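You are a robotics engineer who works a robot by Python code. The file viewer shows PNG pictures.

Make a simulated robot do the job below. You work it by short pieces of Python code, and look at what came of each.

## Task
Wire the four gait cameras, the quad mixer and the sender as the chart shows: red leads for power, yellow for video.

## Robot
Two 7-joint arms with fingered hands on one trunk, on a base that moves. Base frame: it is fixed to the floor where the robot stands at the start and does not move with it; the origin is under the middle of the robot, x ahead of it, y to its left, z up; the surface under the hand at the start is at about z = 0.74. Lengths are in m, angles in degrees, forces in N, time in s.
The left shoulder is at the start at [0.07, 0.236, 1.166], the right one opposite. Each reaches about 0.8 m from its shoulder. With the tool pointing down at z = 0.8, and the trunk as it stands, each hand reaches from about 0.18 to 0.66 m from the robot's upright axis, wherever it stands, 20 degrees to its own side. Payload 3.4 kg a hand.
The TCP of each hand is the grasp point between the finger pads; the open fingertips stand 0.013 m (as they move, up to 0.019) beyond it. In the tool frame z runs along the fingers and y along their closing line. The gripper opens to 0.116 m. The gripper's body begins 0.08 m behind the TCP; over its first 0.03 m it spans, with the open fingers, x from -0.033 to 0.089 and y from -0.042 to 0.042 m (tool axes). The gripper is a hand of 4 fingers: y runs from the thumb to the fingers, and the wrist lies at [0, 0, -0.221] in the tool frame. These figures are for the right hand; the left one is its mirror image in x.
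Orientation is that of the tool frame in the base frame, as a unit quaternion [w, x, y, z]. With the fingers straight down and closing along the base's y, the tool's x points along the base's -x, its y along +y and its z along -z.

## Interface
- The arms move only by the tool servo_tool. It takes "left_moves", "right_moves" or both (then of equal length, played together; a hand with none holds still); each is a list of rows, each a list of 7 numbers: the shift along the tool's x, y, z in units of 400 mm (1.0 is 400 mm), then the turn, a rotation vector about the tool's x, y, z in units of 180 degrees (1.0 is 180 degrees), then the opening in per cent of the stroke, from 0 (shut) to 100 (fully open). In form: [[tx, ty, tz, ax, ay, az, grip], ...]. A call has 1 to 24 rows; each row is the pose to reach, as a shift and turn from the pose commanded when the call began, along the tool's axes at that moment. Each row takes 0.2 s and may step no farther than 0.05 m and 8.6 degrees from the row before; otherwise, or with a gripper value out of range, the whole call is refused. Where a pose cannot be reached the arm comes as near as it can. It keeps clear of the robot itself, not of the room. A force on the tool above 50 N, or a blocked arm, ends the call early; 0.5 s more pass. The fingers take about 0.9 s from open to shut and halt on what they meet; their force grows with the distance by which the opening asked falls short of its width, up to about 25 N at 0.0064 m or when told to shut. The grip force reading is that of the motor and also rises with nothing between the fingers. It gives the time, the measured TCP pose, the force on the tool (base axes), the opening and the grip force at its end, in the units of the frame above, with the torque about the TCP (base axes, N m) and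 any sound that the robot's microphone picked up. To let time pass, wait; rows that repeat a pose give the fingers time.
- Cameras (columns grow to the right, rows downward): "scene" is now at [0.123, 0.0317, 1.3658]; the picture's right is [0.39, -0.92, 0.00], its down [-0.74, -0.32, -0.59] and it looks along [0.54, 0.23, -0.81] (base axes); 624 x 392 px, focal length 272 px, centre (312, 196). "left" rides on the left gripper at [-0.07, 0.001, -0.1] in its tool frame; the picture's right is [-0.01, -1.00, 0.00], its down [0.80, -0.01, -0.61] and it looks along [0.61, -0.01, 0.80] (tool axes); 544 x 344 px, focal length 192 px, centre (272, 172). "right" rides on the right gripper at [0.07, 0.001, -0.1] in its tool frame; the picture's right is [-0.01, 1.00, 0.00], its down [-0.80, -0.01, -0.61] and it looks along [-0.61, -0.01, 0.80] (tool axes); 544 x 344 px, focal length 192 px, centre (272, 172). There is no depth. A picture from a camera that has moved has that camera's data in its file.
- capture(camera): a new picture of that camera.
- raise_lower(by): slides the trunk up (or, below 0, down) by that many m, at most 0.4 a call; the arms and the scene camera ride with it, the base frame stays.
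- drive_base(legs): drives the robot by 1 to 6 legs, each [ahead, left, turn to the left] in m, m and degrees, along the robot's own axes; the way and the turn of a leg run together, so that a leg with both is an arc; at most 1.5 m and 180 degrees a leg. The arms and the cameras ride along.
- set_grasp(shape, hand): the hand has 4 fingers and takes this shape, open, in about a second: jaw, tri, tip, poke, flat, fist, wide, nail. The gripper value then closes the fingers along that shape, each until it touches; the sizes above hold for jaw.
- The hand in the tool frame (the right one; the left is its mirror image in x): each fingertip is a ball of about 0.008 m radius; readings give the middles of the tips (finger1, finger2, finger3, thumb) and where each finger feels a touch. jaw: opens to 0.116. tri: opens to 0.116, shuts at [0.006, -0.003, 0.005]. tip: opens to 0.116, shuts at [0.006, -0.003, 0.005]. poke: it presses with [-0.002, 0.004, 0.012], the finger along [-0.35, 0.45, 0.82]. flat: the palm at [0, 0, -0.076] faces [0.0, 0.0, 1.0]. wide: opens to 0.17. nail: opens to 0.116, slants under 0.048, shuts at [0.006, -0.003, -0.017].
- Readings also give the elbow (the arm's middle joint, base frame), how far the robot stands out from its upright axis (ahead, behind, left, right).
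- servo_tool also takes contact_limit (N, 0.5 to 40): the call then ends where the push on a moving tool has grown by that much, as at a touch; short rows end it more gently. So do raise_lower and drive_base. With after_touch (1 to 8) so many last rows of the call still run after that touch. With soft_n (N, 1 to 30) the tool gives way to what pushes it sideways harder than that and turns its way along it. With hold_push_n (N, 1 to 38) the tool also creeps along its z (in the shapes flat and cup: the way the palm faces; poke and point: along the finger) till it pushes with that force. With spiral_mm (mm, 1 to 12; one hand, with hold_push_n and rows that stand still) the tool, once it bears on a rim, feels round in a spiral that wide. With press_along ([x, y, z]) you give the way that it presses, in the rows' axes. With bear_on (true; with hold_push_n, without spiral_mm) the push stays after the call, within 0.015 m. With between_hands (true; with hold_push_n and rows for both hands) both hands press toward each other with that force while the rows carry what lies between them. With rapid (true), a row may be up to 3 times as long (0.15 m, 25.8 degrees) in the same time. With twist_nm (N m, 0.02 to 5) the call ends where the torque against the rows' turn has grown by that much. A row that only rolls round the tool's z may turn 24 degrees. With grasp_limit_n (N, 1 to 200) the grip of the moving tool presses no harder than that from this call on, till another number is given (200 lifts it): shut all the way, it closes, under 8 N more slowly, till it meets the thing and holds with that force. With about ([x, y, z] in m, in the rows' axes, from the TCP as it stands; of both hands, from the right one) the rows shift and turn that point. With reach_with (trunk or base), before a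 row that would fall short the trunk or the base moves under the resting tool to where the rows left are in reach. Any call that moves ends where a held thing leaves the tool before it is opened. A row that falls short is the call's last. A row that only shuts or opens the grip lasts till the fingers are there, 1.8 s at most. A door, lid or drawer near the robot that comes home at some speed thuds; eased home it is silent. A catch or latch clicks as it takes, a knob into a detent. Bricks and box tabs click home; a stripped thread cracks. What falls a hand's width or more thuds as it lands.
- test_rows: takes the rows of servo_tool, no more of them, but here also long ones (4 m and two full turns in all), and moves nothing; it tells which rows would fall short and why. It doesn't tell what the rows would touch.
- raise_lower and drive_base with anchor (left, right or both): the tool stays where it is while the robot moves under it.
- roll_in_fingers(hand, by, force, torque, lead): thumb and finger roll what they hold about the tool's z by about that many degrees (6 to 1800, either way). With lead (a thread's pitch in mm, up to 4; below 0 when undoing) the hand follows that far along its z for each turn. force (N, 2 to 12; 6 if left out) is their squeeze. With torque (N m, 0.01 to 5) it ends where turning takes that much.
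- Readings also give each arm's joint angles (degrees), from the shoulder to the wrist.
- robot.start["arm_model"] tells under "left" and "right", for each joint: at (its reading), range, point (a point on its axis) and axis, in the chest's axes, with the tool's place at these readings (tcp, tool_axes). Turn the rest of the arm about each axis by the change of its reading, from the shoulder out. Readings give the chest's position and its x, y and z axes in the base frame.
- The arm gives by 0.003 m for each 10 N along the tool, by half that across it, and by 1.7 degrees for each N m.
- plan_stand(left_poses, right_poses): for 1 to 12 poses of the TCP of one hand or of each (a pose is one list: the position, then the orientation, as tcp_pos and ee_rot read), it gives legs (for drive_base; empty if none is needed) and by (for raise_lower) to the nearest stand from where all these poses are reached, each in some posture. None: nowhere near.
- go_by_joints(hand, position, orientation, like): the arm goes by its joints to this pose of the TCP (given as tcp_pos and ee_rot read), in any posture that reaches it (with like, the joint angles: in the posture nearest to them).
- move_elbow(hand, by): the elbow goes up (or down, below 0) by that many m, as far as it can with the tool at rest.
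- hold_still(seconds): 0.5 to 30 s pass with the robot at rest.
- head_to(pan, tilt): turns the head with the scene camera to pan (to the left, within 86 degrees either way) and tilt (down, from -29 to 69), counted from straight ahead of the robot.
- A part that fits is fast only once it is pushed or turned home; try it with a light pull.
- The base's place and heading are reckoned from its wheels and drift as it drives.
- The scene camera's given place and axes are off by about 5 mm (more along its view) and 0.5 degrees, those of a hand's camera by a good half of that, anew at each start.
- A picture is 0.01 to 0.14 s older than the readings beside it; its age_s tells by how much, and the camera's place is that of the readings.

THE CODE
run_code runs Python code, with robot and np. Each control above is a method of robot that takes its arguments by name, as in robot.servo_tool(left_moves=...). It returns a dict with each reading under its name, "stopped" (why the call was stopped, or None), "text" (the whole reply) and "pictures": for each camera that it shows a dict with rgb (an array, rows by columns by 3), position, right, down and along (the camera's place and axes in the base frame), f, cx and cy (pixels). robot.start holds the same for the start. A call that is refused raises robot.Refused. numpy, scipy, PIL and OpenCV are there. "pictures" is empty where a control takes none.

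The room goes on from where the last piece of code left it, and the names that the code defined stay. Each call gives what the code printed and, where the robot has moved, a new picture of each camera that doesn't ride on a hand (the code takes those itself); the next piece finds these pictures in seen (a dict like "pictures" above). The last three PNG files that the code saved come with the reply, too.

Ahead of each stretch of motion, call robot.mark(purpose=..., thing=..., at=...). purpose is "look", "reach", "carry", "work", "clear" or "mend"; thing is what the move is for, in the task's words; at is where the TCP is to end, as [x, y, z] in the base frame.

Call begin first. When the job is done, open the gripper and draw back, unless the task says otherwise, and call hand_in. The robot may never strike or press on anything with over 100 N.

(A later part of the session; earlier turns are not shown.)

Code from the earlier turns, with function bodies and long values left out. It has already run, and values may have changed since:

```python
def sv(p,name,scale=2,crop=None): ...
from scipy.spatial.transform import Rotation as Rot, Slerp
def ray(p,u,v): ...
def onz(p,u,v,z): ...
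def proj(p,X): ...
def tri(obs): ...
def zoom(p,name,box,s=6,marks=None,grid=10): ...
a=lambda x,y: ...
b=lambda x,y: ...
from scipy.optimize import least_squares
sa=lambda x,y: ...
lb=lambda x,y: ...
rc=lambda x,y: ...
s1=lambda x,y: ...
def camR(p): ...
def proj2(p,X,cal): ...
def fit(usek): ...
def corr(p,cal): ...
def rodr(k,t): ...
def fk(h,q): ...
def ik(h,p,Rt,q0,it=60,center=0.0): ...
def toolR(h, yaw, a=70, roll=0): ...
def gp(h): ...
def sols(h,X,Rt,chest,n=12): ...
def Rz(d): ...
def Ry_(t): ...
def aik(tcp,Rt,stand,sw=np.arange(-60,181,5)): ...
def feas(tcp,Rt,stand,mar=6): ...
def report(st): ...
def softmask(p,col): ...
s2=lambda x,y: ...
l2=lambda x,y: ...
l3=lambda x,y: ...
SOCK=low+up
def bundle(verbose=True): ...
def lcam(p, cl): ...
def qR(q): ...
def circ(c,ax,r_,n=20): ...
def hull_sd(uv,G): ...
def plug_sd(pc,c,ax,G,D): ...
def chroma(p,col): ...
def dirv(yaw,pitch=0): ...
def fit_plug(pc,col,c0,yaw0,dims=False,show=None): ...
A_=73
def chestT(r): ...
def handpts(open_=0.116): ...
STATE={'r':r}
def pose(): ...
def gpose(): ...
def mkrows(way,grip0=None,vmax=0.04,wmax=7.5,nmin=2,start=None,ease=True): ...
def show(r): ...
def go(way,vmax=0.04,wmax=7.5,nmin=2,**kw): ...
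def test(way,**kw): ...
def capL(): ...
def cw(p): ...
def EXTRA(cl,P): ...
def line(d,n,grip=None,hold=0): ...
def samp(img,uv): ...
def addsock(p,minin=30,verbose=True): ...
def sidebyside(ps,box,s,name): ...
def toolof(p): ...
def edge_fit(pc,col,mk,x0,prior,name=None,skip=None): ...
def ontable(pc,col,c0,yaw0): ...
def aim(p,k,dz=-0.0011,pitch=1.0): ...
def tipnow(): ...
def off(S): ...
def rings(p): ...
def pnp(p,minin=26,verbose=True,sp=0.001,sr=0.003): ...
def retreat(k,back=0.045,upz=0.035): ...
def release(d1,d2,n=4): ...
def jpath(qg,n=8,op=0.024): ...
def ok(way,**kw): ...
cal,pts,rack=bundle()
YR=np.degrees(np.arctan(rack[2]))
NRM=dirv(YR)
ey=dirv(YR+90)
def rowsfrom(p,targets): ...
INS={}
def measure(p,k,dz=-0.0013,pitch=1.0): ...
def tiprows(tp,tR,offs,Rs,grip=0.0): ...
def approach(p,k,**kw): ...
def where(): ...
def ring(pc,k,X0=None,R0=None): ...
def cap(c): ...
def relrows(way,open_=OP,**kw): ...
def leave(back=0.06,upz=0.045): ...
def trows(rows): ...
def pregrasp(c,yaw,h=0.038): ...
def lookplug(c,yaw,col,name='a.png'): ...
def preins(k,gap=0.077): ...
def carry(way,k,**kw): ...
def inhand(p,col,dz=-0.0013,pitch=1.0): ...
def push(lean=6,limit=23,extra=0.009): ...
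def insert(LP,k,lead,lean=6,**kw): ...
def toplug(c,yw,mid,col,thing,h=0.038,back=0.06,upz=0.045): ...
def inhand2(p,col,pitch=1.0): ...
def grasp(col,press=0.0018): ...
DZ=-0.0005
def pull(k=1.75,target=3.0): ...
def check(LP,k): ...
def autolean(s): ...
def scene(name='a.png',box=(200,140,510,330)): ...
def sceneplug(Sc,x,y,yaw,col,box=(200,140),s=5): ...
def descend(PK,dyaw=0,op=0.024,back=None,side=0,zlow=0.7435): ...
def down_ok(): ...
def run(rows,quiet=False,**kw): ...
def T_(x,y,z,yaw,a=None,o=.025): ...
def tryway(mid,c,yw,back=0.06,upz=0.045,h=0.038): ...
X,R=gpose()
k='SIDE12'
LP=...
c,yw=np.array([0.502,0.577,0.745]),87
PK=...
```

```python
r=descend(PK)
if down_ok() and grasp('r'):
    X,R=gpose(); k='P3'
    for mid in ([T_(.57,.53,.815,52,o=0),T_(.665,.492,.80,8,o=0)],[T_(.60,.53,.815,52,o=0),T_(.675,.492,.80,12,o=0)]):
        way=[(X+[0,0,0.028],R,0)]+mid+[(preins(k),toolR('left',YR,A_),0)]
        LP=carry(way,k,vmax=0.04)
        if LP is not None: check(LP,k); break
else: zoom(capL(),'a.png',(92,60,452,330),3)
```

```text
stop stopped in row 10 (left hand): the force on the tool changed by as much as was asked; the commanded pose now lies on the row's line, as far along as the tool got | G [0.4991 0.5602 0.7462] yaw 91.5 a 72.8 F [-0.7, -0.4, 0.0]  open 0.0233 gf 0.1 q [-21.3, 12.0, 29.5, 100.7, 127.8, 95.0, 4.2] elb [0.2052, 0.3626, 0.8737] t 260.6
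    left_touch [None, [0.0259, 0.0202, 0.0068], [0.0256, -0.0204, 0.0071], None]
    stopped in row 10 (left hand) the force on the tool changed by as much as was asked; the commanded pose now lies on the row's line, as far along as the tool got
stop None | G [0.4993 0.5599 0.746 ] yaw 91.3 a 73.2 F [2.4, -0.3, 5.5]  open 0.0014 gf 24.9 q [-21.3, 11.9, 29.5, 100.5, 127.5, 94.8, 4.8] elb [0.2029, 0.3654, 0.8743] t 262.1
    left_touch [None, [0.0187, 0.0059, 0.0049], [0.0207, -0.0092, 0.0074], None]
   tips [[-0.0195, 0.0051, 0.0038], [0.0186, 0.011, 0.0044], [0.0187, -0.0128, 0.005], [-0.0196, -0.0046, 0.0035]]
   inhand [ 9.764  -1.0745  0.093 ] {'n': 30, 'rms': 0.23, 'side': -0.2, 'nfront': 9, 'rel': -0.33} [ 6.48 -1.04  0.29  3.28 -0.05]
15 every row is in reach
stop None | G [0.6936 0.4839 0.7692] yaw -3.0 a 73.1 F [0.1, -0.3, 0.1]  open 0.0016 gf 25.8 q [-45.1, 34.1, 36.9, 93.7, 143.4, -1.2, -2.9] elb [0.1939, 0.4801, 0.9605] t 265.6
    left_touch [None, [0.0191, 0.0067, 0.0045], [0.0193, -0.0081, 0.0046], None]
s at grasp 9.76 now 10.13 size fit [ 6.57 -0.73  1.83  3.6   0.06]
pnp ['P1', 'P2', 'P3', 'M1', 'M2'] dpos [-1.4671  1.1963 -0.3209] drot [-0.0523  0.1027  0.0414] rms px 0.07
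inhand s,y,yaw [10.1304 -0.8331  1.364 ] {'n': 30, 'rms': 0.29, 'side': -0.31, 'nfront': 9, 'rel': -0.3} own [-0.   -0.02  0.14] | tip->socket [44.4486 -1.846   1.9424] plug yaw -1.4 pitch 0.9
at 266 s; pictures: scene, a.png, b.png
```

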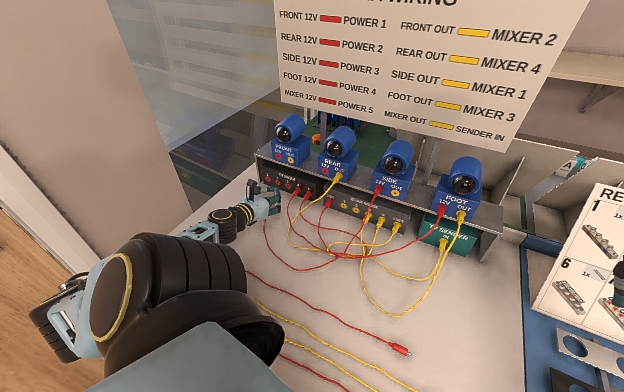

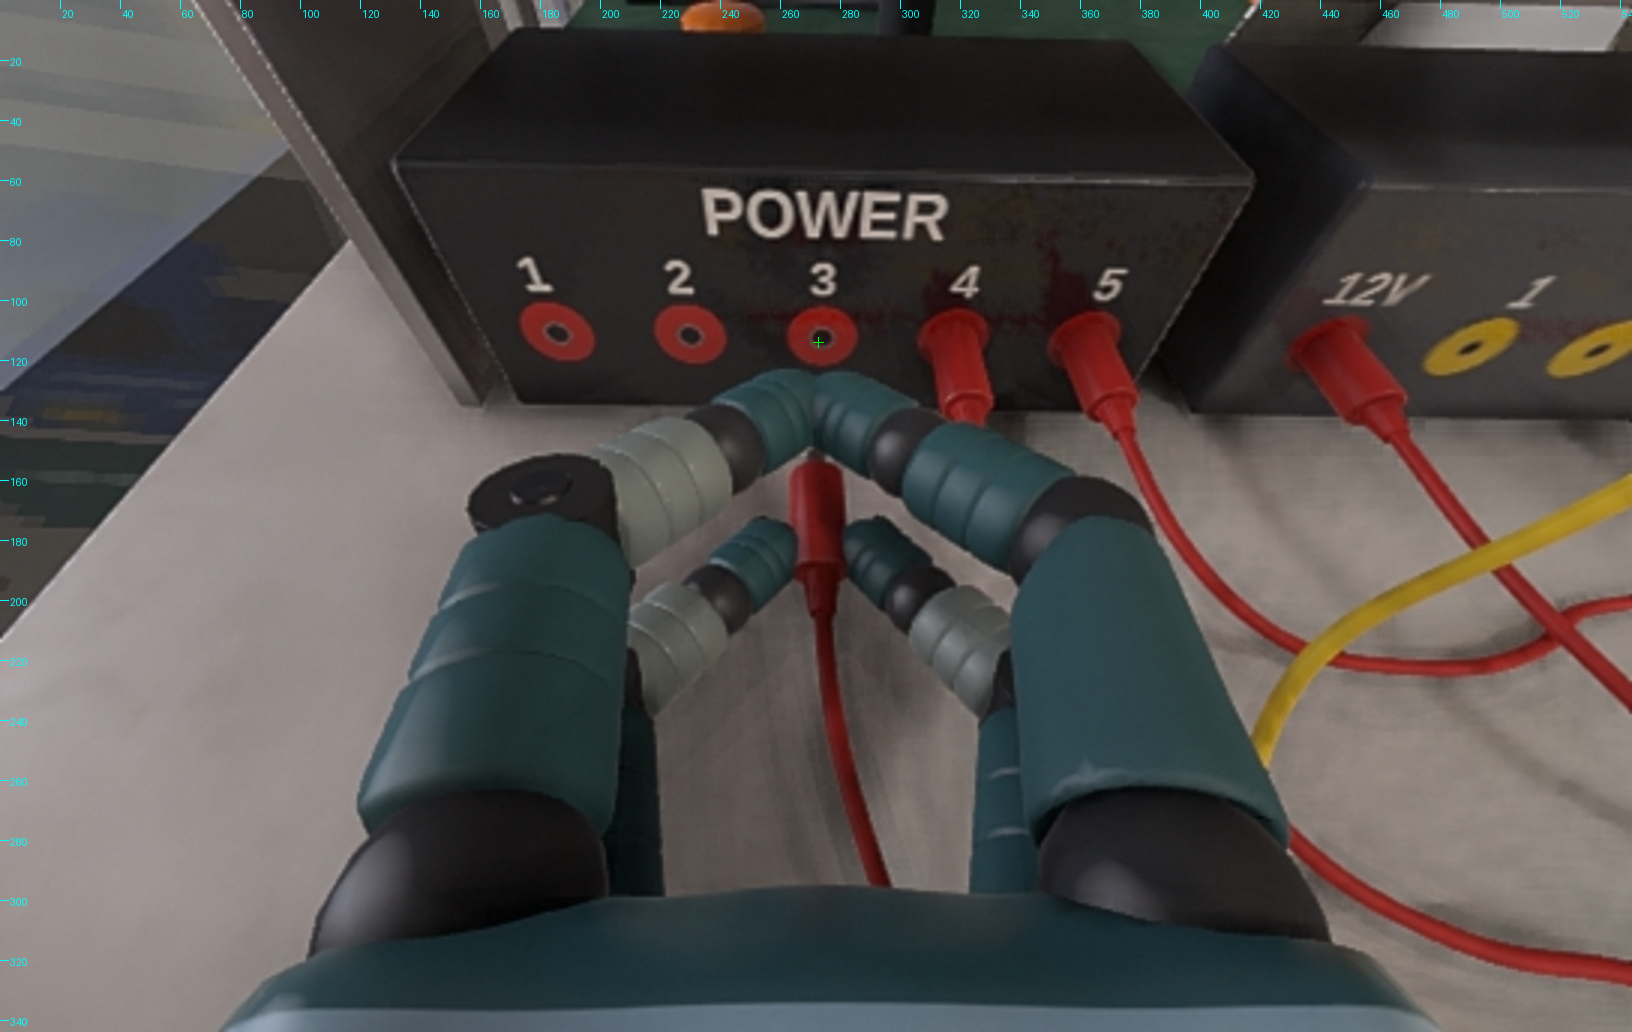

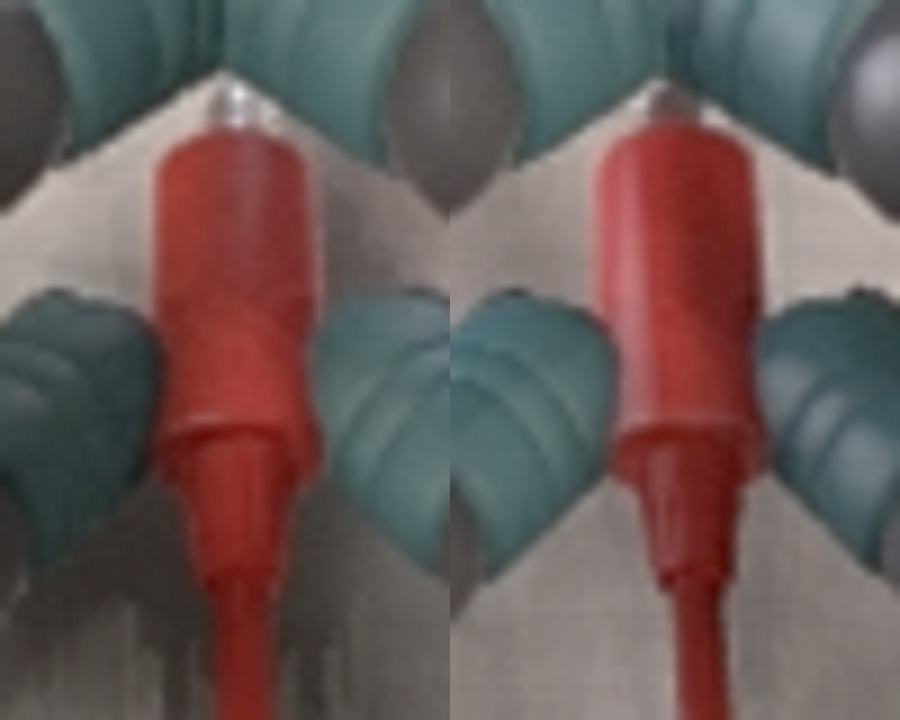

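```python
print(insert(LP,k,'5L',lean=autolean(0.0098),dz=DZ))
Sc=scene(name='a.png',box=(140,140,450,392))
```

```text
pnp ['P1', 'P2', 'P3', 'M1', 'M2'] dpos [-1.4671  1.1963 -0.3209] drot [-0.0523  0.1027  0.0414] rms px 0.07
inhand s,y,yaw [10.1304 -0.8331  1.364 ] {'n': 30, 'rms': 0.29, 'side': -0.31, 'nfront': 9, 'rel': -0.3} own [-0.   -0.02  0.14] | tip->socket [44.4486 -1.846   1.9424] plug yaw -1.4 pitch 0.9
stop None | G [0.7345 0.4807 0.7706] yaw -4.9 a 73.1 F [-0.2, -0.4, 1.0]  open 0.0016 gf 25.3 q [-38.8, 41.1, 32.9, 85.6, 143.7, -2.9, -0.8] elb [0.2357, 0.4838, 0.9609] t 266.8
    left_touch [None, [0.0184, 0.0051, 0.0052], [0.0193, -0.0082, 0.0056], None]
pnp ['P1', 'M1'] dpos [-1.3037  0.699  -0.2356] drot [0.0278 0.0797 0.033 ] rms px 0.01
   tip->socket [3.6314 0.1155 0.1981]
stop None | G [0.748  0.4802 0.7714] yaw -5.1 a 74.0 F [-18.6, 1.5, 1.3] [-18.03, 0.72, 1.17] open 0.002 gf 25.1 q [-33.6, 41.5, 31.3, 81.3, 142.4, -4.6, -1.3] elb [0.2521, 0.4778, 0.9521] t 269.0
    left_touch [None, [0.0193, 0.0059, 0.0039], [0.0187, -0.0083, 0.0048], None]
    heard snap
   moment [0.01, 0.35, -0.05]
pnp ['M1'] dpos [-0.3971 -0.1812  0.0505] drot [-0.016   0.0205 -0.0504] rms px 0.00
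   tip->socket [-11.0699   0.8513  -0.3296]
stop None | G [0.7461 0.4787 0.7714] yaw -4.8 a 74.5 F [4.2, 1.0, 0.9] [2.08, 1.2, 1.74] open 0.0019 gf 24.8 q [-34.1, 39.5, 32.8, 82.7, 141.6, -5.1, -2.1] elb [0.2458, 0.4751, 0.9475] t 269.9
    left_touch [None, [0.02, 0.0057, 0.0057], [0.0186, -0.0085, 0.0051], None]
PULL 4.141005613725883
pnp ['M1'] dpos [ 0.3722  0.4075 -0.4787] drot [ 0.0752 -0.0005  0.0581] rms px 0.00
   tip->socket [-8.7975  0.744  -1.082 ]
True
at 270 s; pictures: scene, b.png, a.png
```

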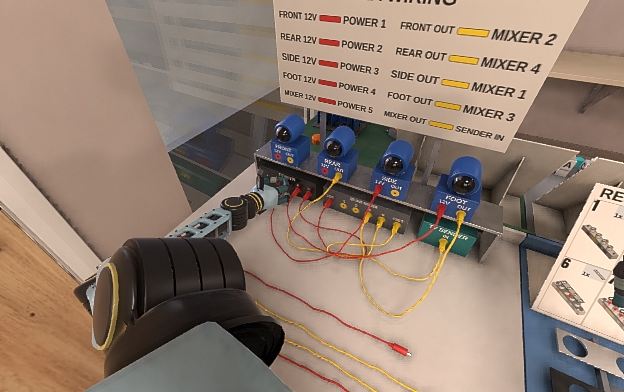

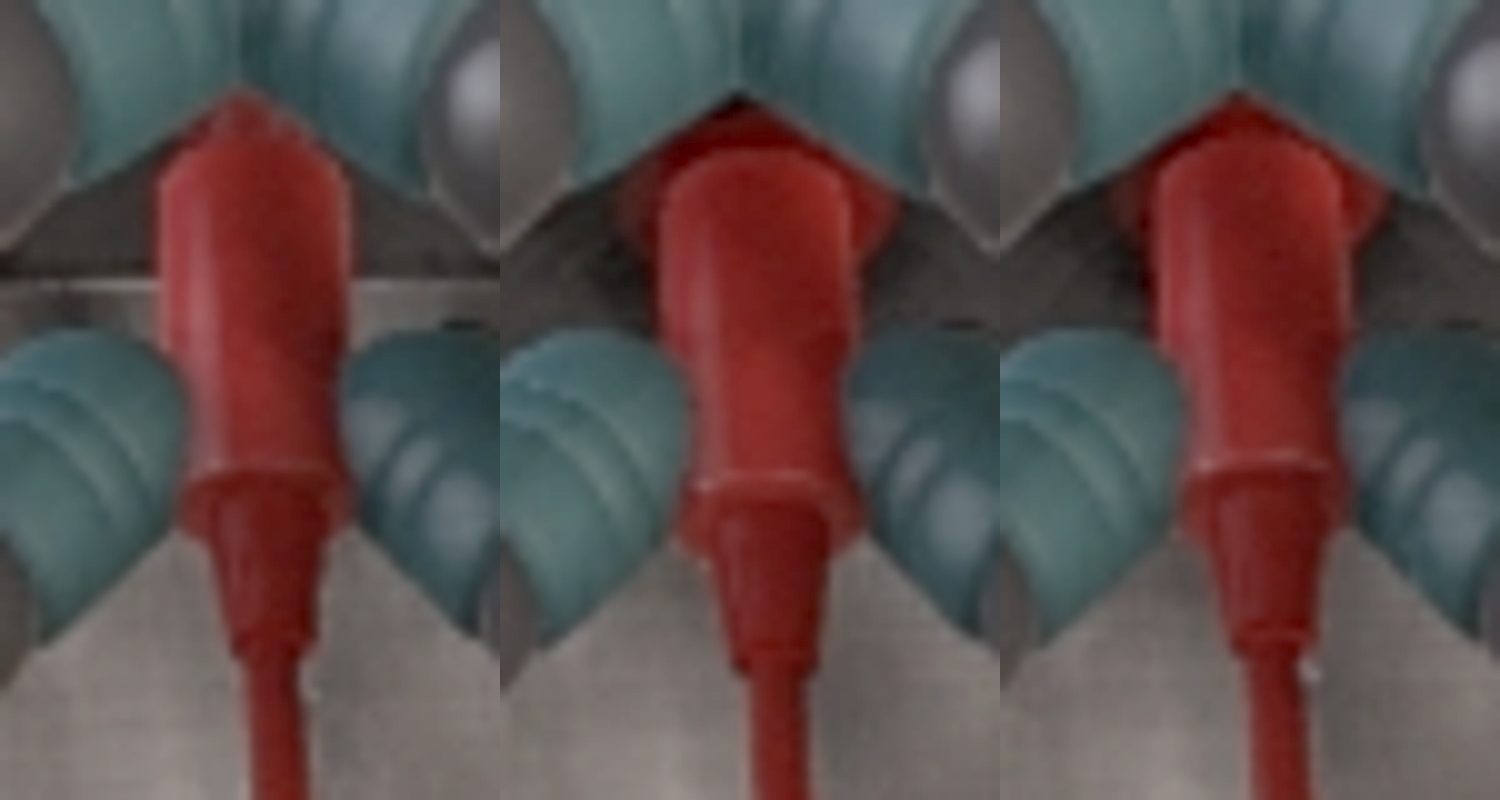

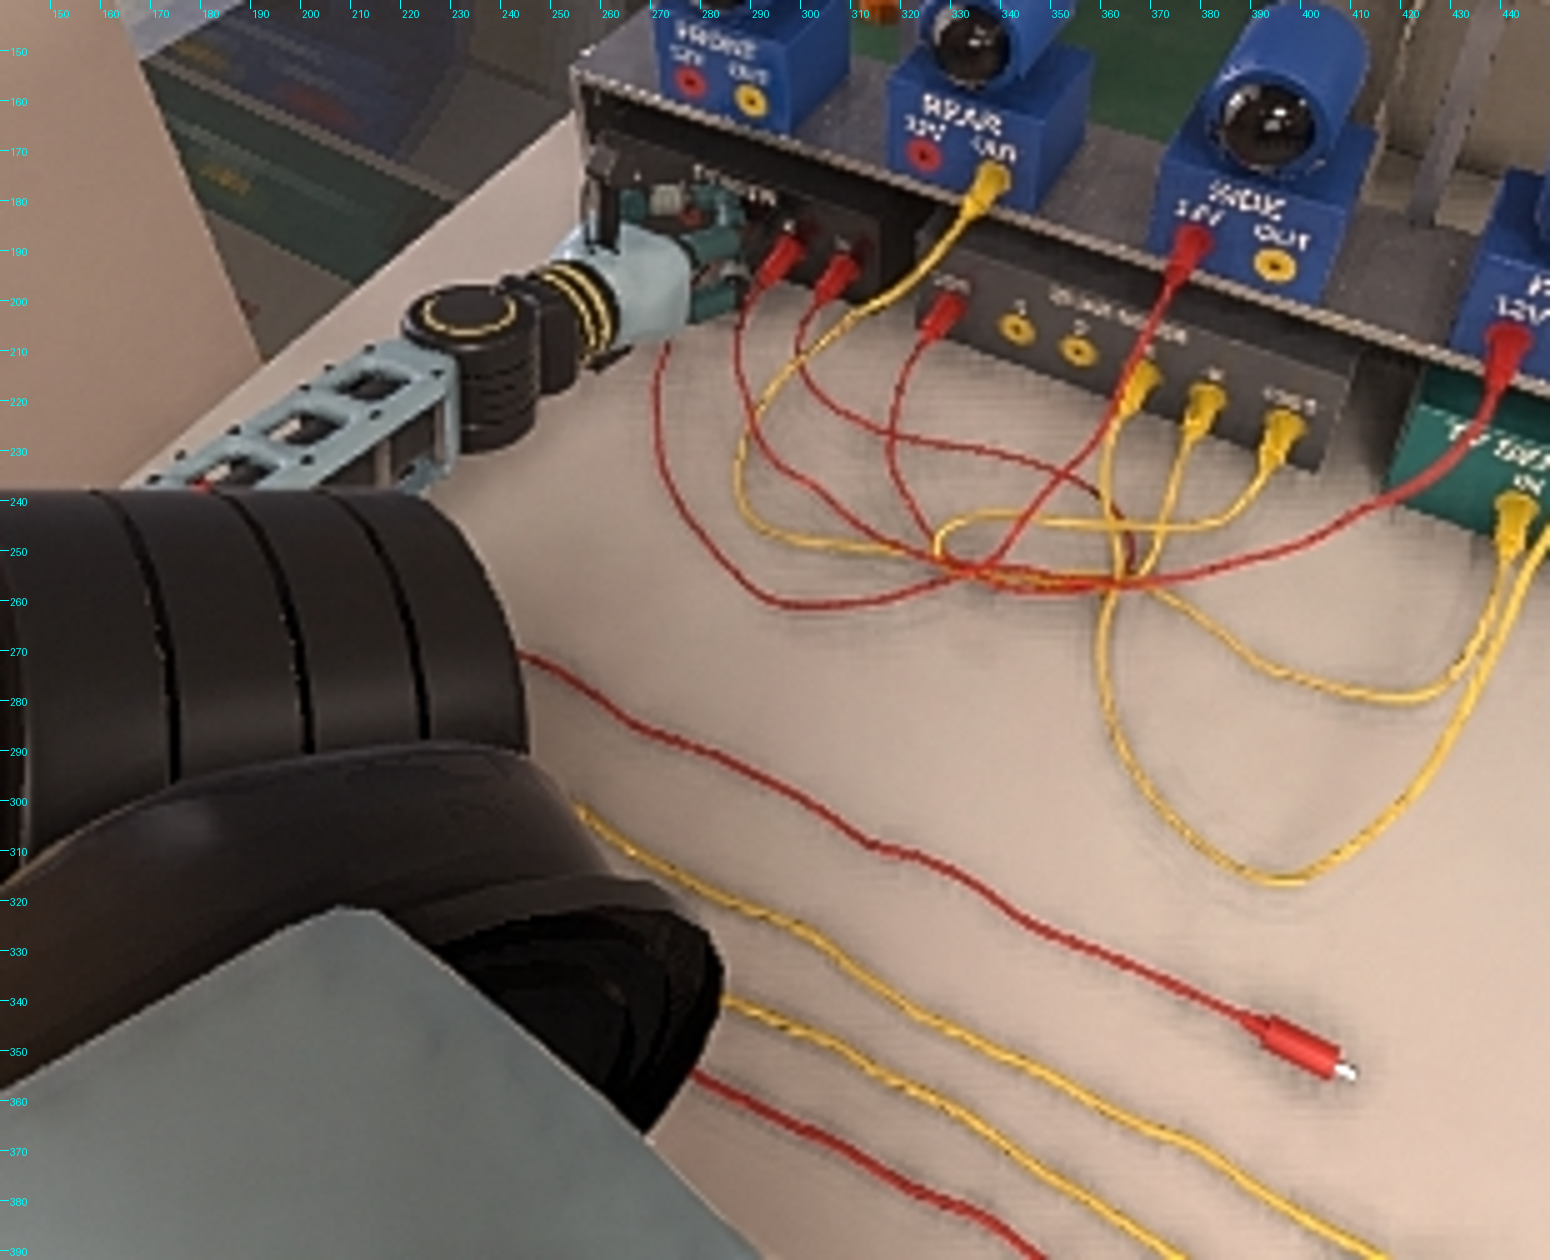

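```python
c,yw=np.array([0.463,0.647,0.745]),87
for mid in ([T_(.61,.55,.835,35),T_(.48,.625,.815,78)],[T_(.63,.55,.835,35),T_(.51,.62,.815,76)]):
    PK=toplug(c,yw,mid,'r','red lead for POWER 2',upz=0.04)
    if PK is not None: break
```

```text
18 every row is in reach
stop None | G [0.4598 0.6379 0.7833] yaw 87.1 a 72.9 F [0.0, -0.8, 0.4]  open 0.0259 gf 0.1 q [-33.7, 8.9, 43.8, 110.4, 135.8, 81.9, -1.7] elb [0.1449, 0.3857, 0.8962] t 274.1
plug [0.4642 0.6485 0.745 ] 87.1 {'n': 41, 'rms': 0.17, 'side': -0.05, 'nfront': 9, 'rel': -0.31} | coarse [0.4642 0.6478 0.745 ] 87.4 G [0.4597 0.6388 0.7814]
at 274 s; pictures: scene, a.png
```

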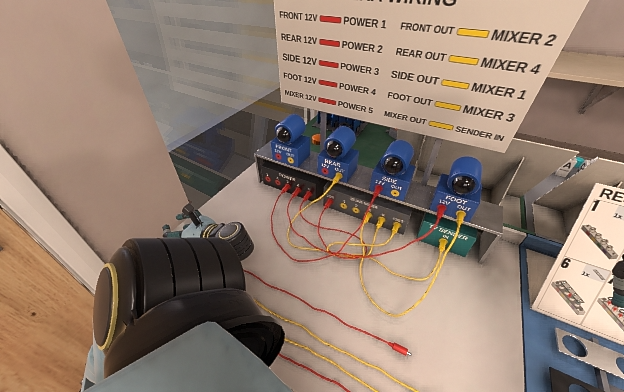

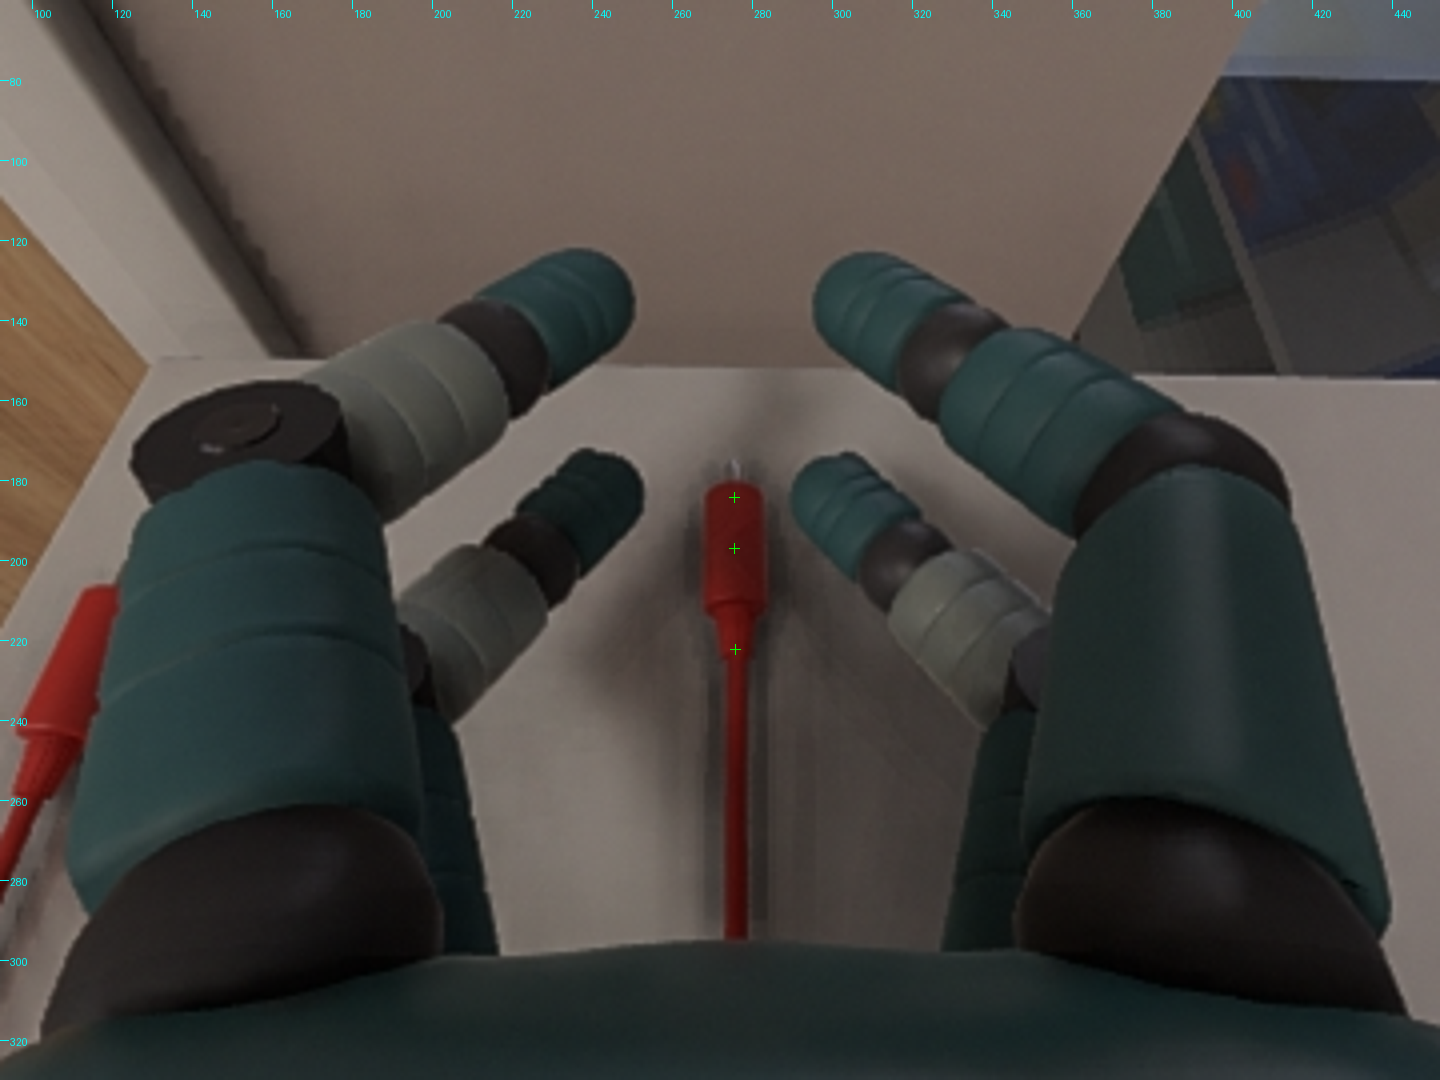

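```python
r=descend(PK)
if down_ok() and grasp('r'):
    X,R=gpose(); k='P2'
    for mid in ([T_(.555,.585,.81,50,o=0),T_(.665,.533,.795,8,o=0)],[T_(.59,.58,.81,50,o=0),T_(.675,.533,.795,12,o=0)]):
        way=[(X+[0,0,0.028],R,0)]+mid+[(preins(k),toolR('left',YR,A_),0)]
        LP=carry(way,k,vmax=0.04)
        if LP is not None: check(LP,k); break
else: zoom(capL(),'a.png',(92,60,452,330),3)
```

```text
stop stopped in row 10 (left hand): the force on the tool changed by as much as was asked; the commanded pose now lies on the row's line, as far along as the tool got | G [0.4635 0.6392 0.7485] yaw 87.1 a 73.4 F [-0.1, 0.5, 1.0]  open 0.024 gf 0.1 q [-31.7, 9.9, 40.7, 102.4, 132.9, 79.5, 4.0] elb [0.1593, 0.3829, 0.8916] t 277.2
    left_touch [None, [0.0261, 0.0194, 0.0072], [0.0258, -0.0204, 0.0073], None]
    stopped in row 10 (left hand) the force on the tool changed by as much as was asked; the commanded pose now lies on the row's line, as far along as the tool got
at 277 s; pictures: scene, a.png
```

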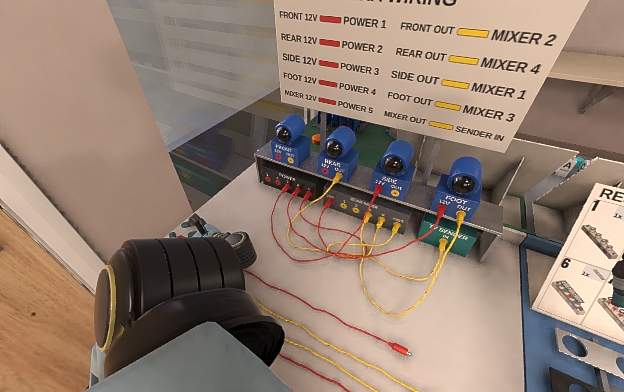

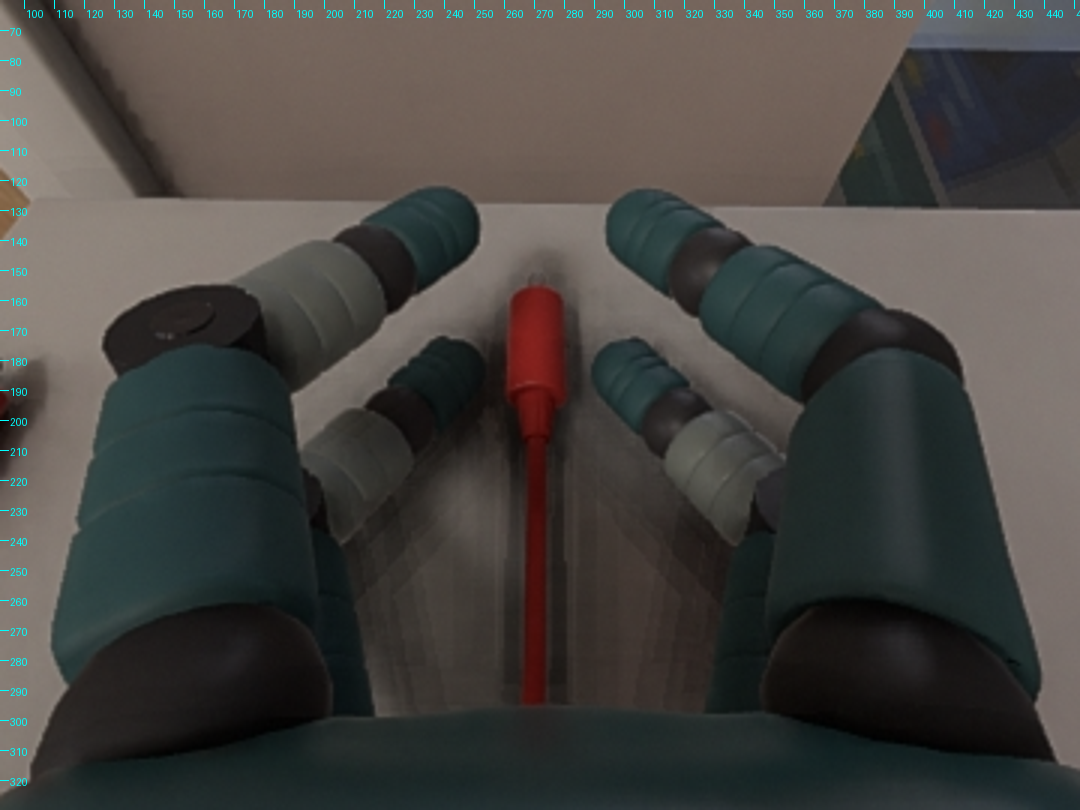

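```python
def down_ok():
    t=STATE['r'].get('left_touch'); z=gpose()[0][2]
    return abs(z-0.7463)<0.002 or (t is not None and t[1] is not None and t[2] is not None and z<0.7495)
if grasp('r'):
    X,R=gpose(); k='P2'
    for mid in ([T_(.555,.585,.81,50,o=0),T_(.665,.533,.795,8,o=0)],[T_(.59,.58,.81,50,o=0),T_(.675,.533,.795,12,o=0)]):
        way=[(X+[0,0,0.028],R,0)]+mid+[(preins(k),toolR('left',YR,A_),0)]
        LP=carry(way,k,vmax=0.04)
        if LP is not None: check(LP,k); break
else: zoom(capL(),'a.png',(92,60,452,330),3)
```

```text
stop None | G [0.463  0.6397 0.7481] yaw 87.0 a 73.5 F [-0.2, 0.6, 4.1]  open 0.0 gf 25.1 q [-31.7, 9.9, 40.8, 102.1, 132.8, 79.3, 4.2] elb [0.1593, 0.3829, 0.8916] t 278.9
    left_touch [None, [0.0197, 0.0093, 0.0069], [0.0201, -0.0084, 0.0058], None]
   tips [[-0.0194, 0.0067, 0.0037], [0.019, 0.0131, 0.0037], [0.0194, -0.012, 0.0038], [-0.0189, -0.004, 0.0039]]
   inhand [ 7.642   0.5151 -0.3525] {'n': 30, 'rms': 0.2, 'side': -0.13, 'nfront': 9, 'rel': -0.23} [ 5.43  0.51 -0.53  2.1  -0.03]
14 every row is in reach
stop None | G [0.6961 0.5225 0.768 ] yaw -3.3 a 72.6 F [0.2, -0.5, -0.2]  open 0.0003 gf 24.8 q [-43.2, 34.7, 40.8, 86.0, 138.7, -9.3, 1.5] elb [0.2005, 0.4787, 0.9574] t 282.3
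    left_touch [None, [0.0193, 0.0078, 0.0031], [0.0191, -0.0072, 0.0041], None]
s at grasp 7.64 now 7.91 size fit [5.99 0.49 0.13 1.76 0.02]
pnp ['P1', 'P2', 'M1'] dpos [-0.8248  2.1153  0.1408] drot [ 0.0044  0.0376 -0.041 ] rms px 0.04
inhand s,y,yaw [7.9072 0.4687 0.0701] {'n': 28, 'rms': 0.17, 'side': -0.22, 'nfront': 9, 'rel': -0.09} own [-0.   -0.05  0.05] | tip->socket [46.1544 -2.2996  3.4093] plug yaw -2.9 pitch 0.6
at 282 s; pictures: scene, a.png, b.png
```

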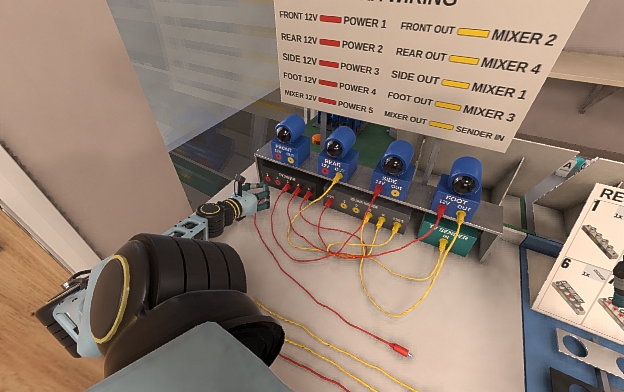

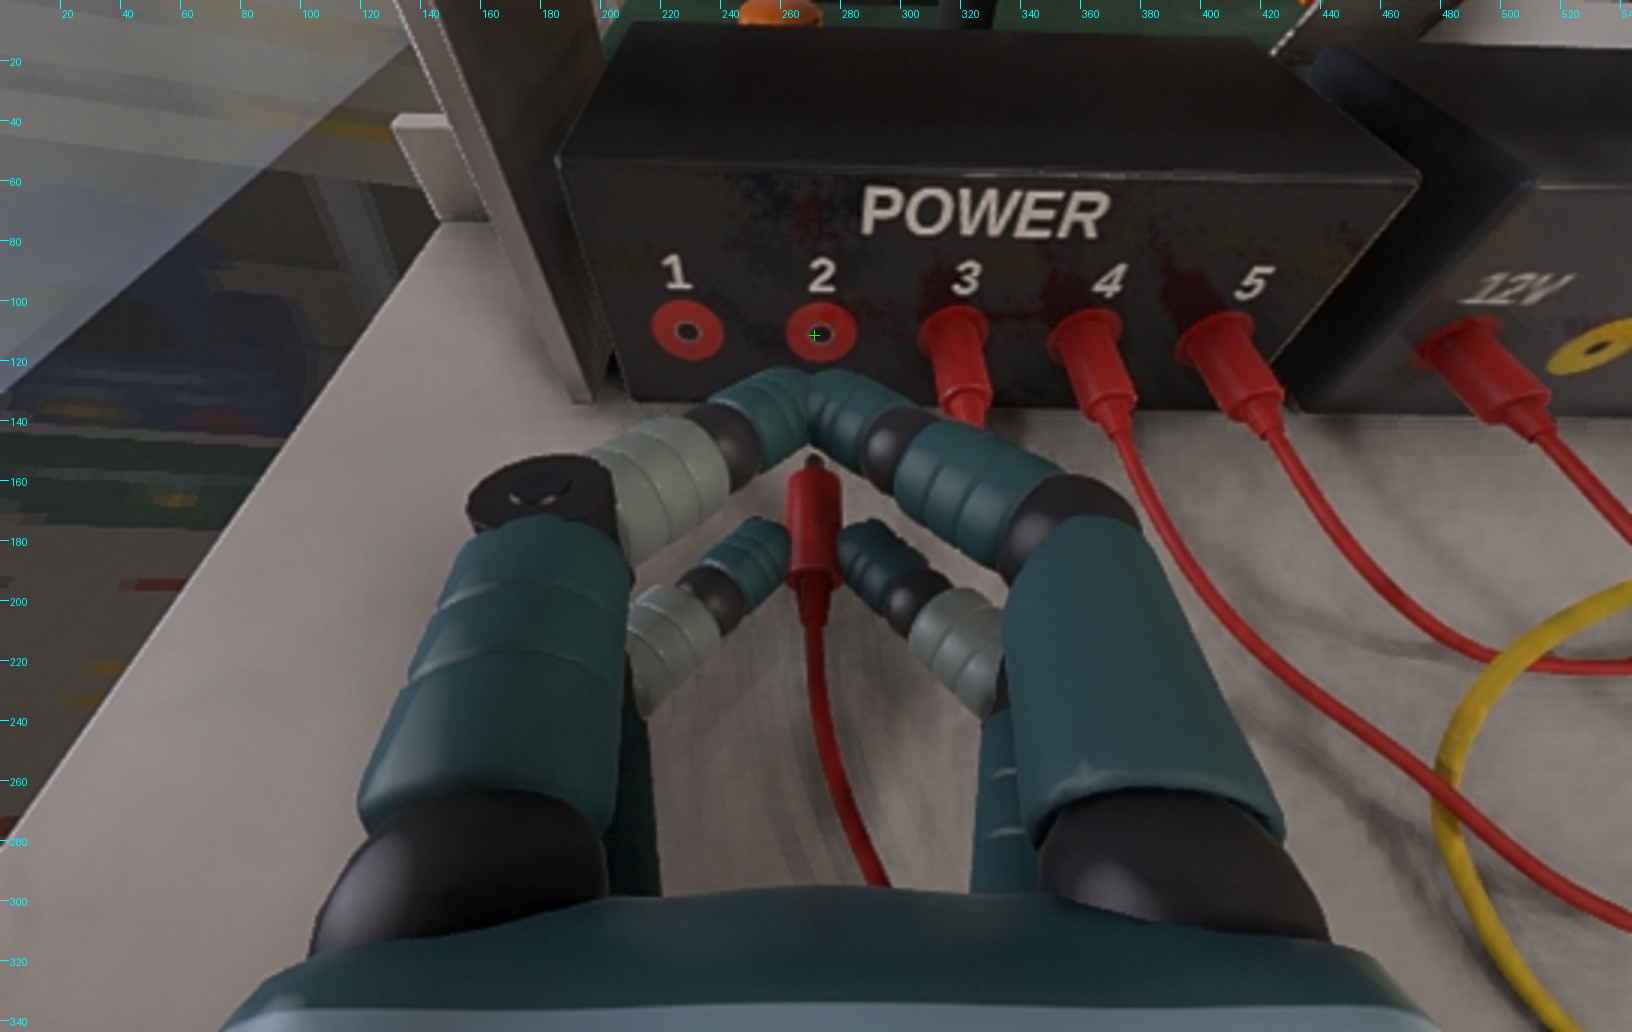

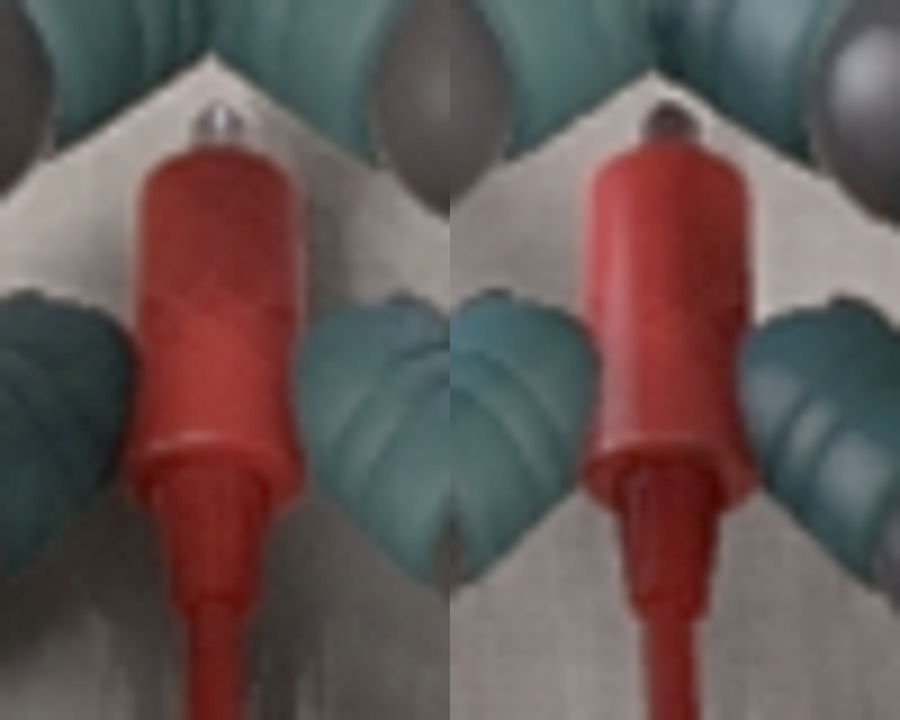

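```python
import cv2
from scipy.ndimage import map_coordinates
RES=0.00025
def planept(k,u,v,dl=0.001): return pts[k]+NRM*dl+np.multiply.outer(u,ey)+np.multiply.outer(v,[0,0,1.])
def rect(pc,k,u0,v0,hu,hv):
    us=u0+np.arange(-hu,hu+1)*-RES; vs=v0+np.arange(-hv,hv+1)*-RES
    U,V=np.meshgrid(us,vs); uv=proj(pc,planept(k,U,V)); g=pc['rgb'].astype(np.float32).min(2)
    ins=(uv[...,0]>1)&(uv[...,0]<g.shape[1]-1)&(uv[...,1]>1)&(uv[...,1]<g.shape[0]-1)
    return map_coordinates(g,[uv[...,1]-0.5,uv[...,0]-0.5],order=3,mode='nearest').astype(np.float32),ins.all()
MARKS={}
def learn(p,k):
    """white lettering on the panel near socket k, as templates"""
    tp,tR,d=pnp(p,27,verbose=False); im,_=rect(d,k,0,0.019,640,72); L=[]
    hi=(im>0.5*(np.percentile(im,99.5)+np.median(im))).astype(np.uint8)
    n,lab,st,cen=cv2.connectedComponentsWithStats(hi)
    for i in range(1,n):
        x,y,w,h,a=st[i]
        if 22<h<60 and 8<w<70 and a>120:
            u=-(x+w/2-640)*RES; v=0.019-(y+h/2-72)*RES; t,ok_=rect(d,k,u,v,w//2+7,h//2+7)
            if ok_: L.append((u,v,t))
    MARKS.clear(); MARKS.update(k=k,L=L,bias=None)
    pc=corr(p,cal); sv(np.clip(im,0,255).astype(np.uint8),'c.png') if False else None
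    print('marks',[(round(u*1000),round(v*1000)) for u,v,t in L])
def letters(pc):
    ob=[]
    if not MARKS or MARKS['k']!=INS.get('k'): return ob
    k=MARKS['k']; m=16
    for u,v,t in MARKS['L']:
        im,ok_=rect(pc,k,u,v,t.shape[1]//2+m,t.shape[0]//2+m)
        if not ok_: continue
        C=cv2.matchTemplate(im,t,cv2.TM_CCOEFF_NORMED); j,i=np.unravel_index(C.argmax(),C.shape)
        if C[j,i]<0.9 or min(i,j)==0 or max(i,j)==2*m: continue
        di=0.5*(C[j,i-1]-C[j,i+1])/(C[j,i-1]-2*C[j,i]+C[j,i+1]); dj=0.5*(C[j-1,i]-C[j+1,i])/(C[j-1,i]-2*C[j,i]+C[j+1,i])
        ob.append((planept(k,np.array(u),np.array(v)),proj(pc,planept(k,np.array(u-(i+di-m)*RES),np.array(v-(j+dj-m)*RES))),0.25))
    return ob
def pnp(p,minin=26,verbose=True,sp=0.0012,sr=0.003,uselet=False):
    pc=corr(p,cal); ob=[]; names=[]
    for j in SOCK:
        if (pts[j]-pc['position'])@pc['along']<0.03: continue
        o=ring(pc,j)
        if o is not None and o[2]>=minin: ob.append((pts[j],proj(pc,o[0]),0.12)); names.append(j)
    if uselet: L=letters(pc); ob+=L; names.append('%d letters'%len(L))
    def mod(x):
        d=dict(pc); Re=Rot.from_rotvec(x[3:]).as_matrix(); d['position']=pc['position']+x[:3]
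        for n in ('right','down','along'): d[n]=Re@pc[n]
        return d
    def res(x):
        d=mod(x); return np.r_[np.ravel([(proj(d,X)-uv)/s_ for X,uv,s_ in ob]),x[:3]/sp,x[3:]/sr]
    s=least_squares(res,np.zeros(6),x_scale=0.001,loss='soft_l1',f_scale=2); d=mod(s.x)
    tp,tR=toolof(p); Re=Rot.from_rotvec(s.x[3:]).as_matrix()
    tp2=d['position']+Re@(tp-pc['position']); tR2=Re@tR
    if verbose: print('pnp',names,'dpos',s.x[:3]*1000,'drot',np.degrees(s.x[3:]),'rms sig %.2f'%(np.sqrt(np.mean(s.fun[:-6]**2)) if ob else 0))
    return tp2,tR2,d
def where():
    p=capL(); tp,tR,d=pnp(p,27,uselet=True); e=Rz(YR).T@(INS['S']-tp-tR@INS['tipT']); print('   tip->socket',e*1000); INS['p']=p; INS['pose']=(tp,tR); INS['e']=e
    return p
learn(LP,'P2'); pnp(LP,27); where()
if len(MARKS['L'])>=5:
    pa=approach(LP,'P2',dz=DZ); zoom(pa,'a.png',(0,0,544,344),3); zoom(pa,'b.png',(247,140,297,220),10)
```

```text
marks [(154, 34), (-14, 34), (-26, 34), (-37, 34), (-44, 34), (-54, 34), (-66, 34), (40, 18), (0, 18), (-40, 18), (-81, 18), (-121, 18)]
pnp ['P1', 'P2', 'M1'] dpos [-0.8292  2.1357  0.1089] drot [ 0.0011  0.0289 -0.0448] rms sig 0.29
pnp ['P1', 'P2', 'M1', '12 letters'] dpos [-0.8718  2.0866  0.0997] drot [ 0.0099  0.0221 -0.0309] rms sig 0.17
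   tip->socket [46.1693 -2.2986  3.4241]
pnp ['P1', 'P2', 'M1'] dpos [-0.8292  2.1357  0.1089] drot [ 0.0011  0.0289 -0.0448] rms sig 0.29
inhand s,y,yaw [7.9072 0.4687 0.0701] {'n': 28, 'rms': 0.17, 'side': -0.22, 'nfront': 9, 'rel': -0.09} own [-0.   -0.05  0.05] | tip->socket [46.1424 -2.3022  3.4252] plug yaw -2.9 pitch 0.6
stop None | G [0.7387 0.5176 0.771 ] yaw -3.2 a 72.7 F [-0.2, 0.7, -0.8]  open 0.0003 gf 25.4 q [-37.0, 41.6, 35.9, 79.4, 138.5, -7.6, 4.2] elb [0.2422, 0.4841, 0.9613] t 283.4
    left_touch [None, [0.0187, 0.0065, 0.0043], [0.0195, -0.0074, 0.0034], None]
pnp ['10 letters'] dpos [-0.1363  2.036   0.3136] drot [-0.0651  0.0107 -0.0371] rms sig 0.28
   tip->socket [ 3.0669 -0.1643 -1.0385]
at 283 s; pictures: scene, a.png, b.png
```

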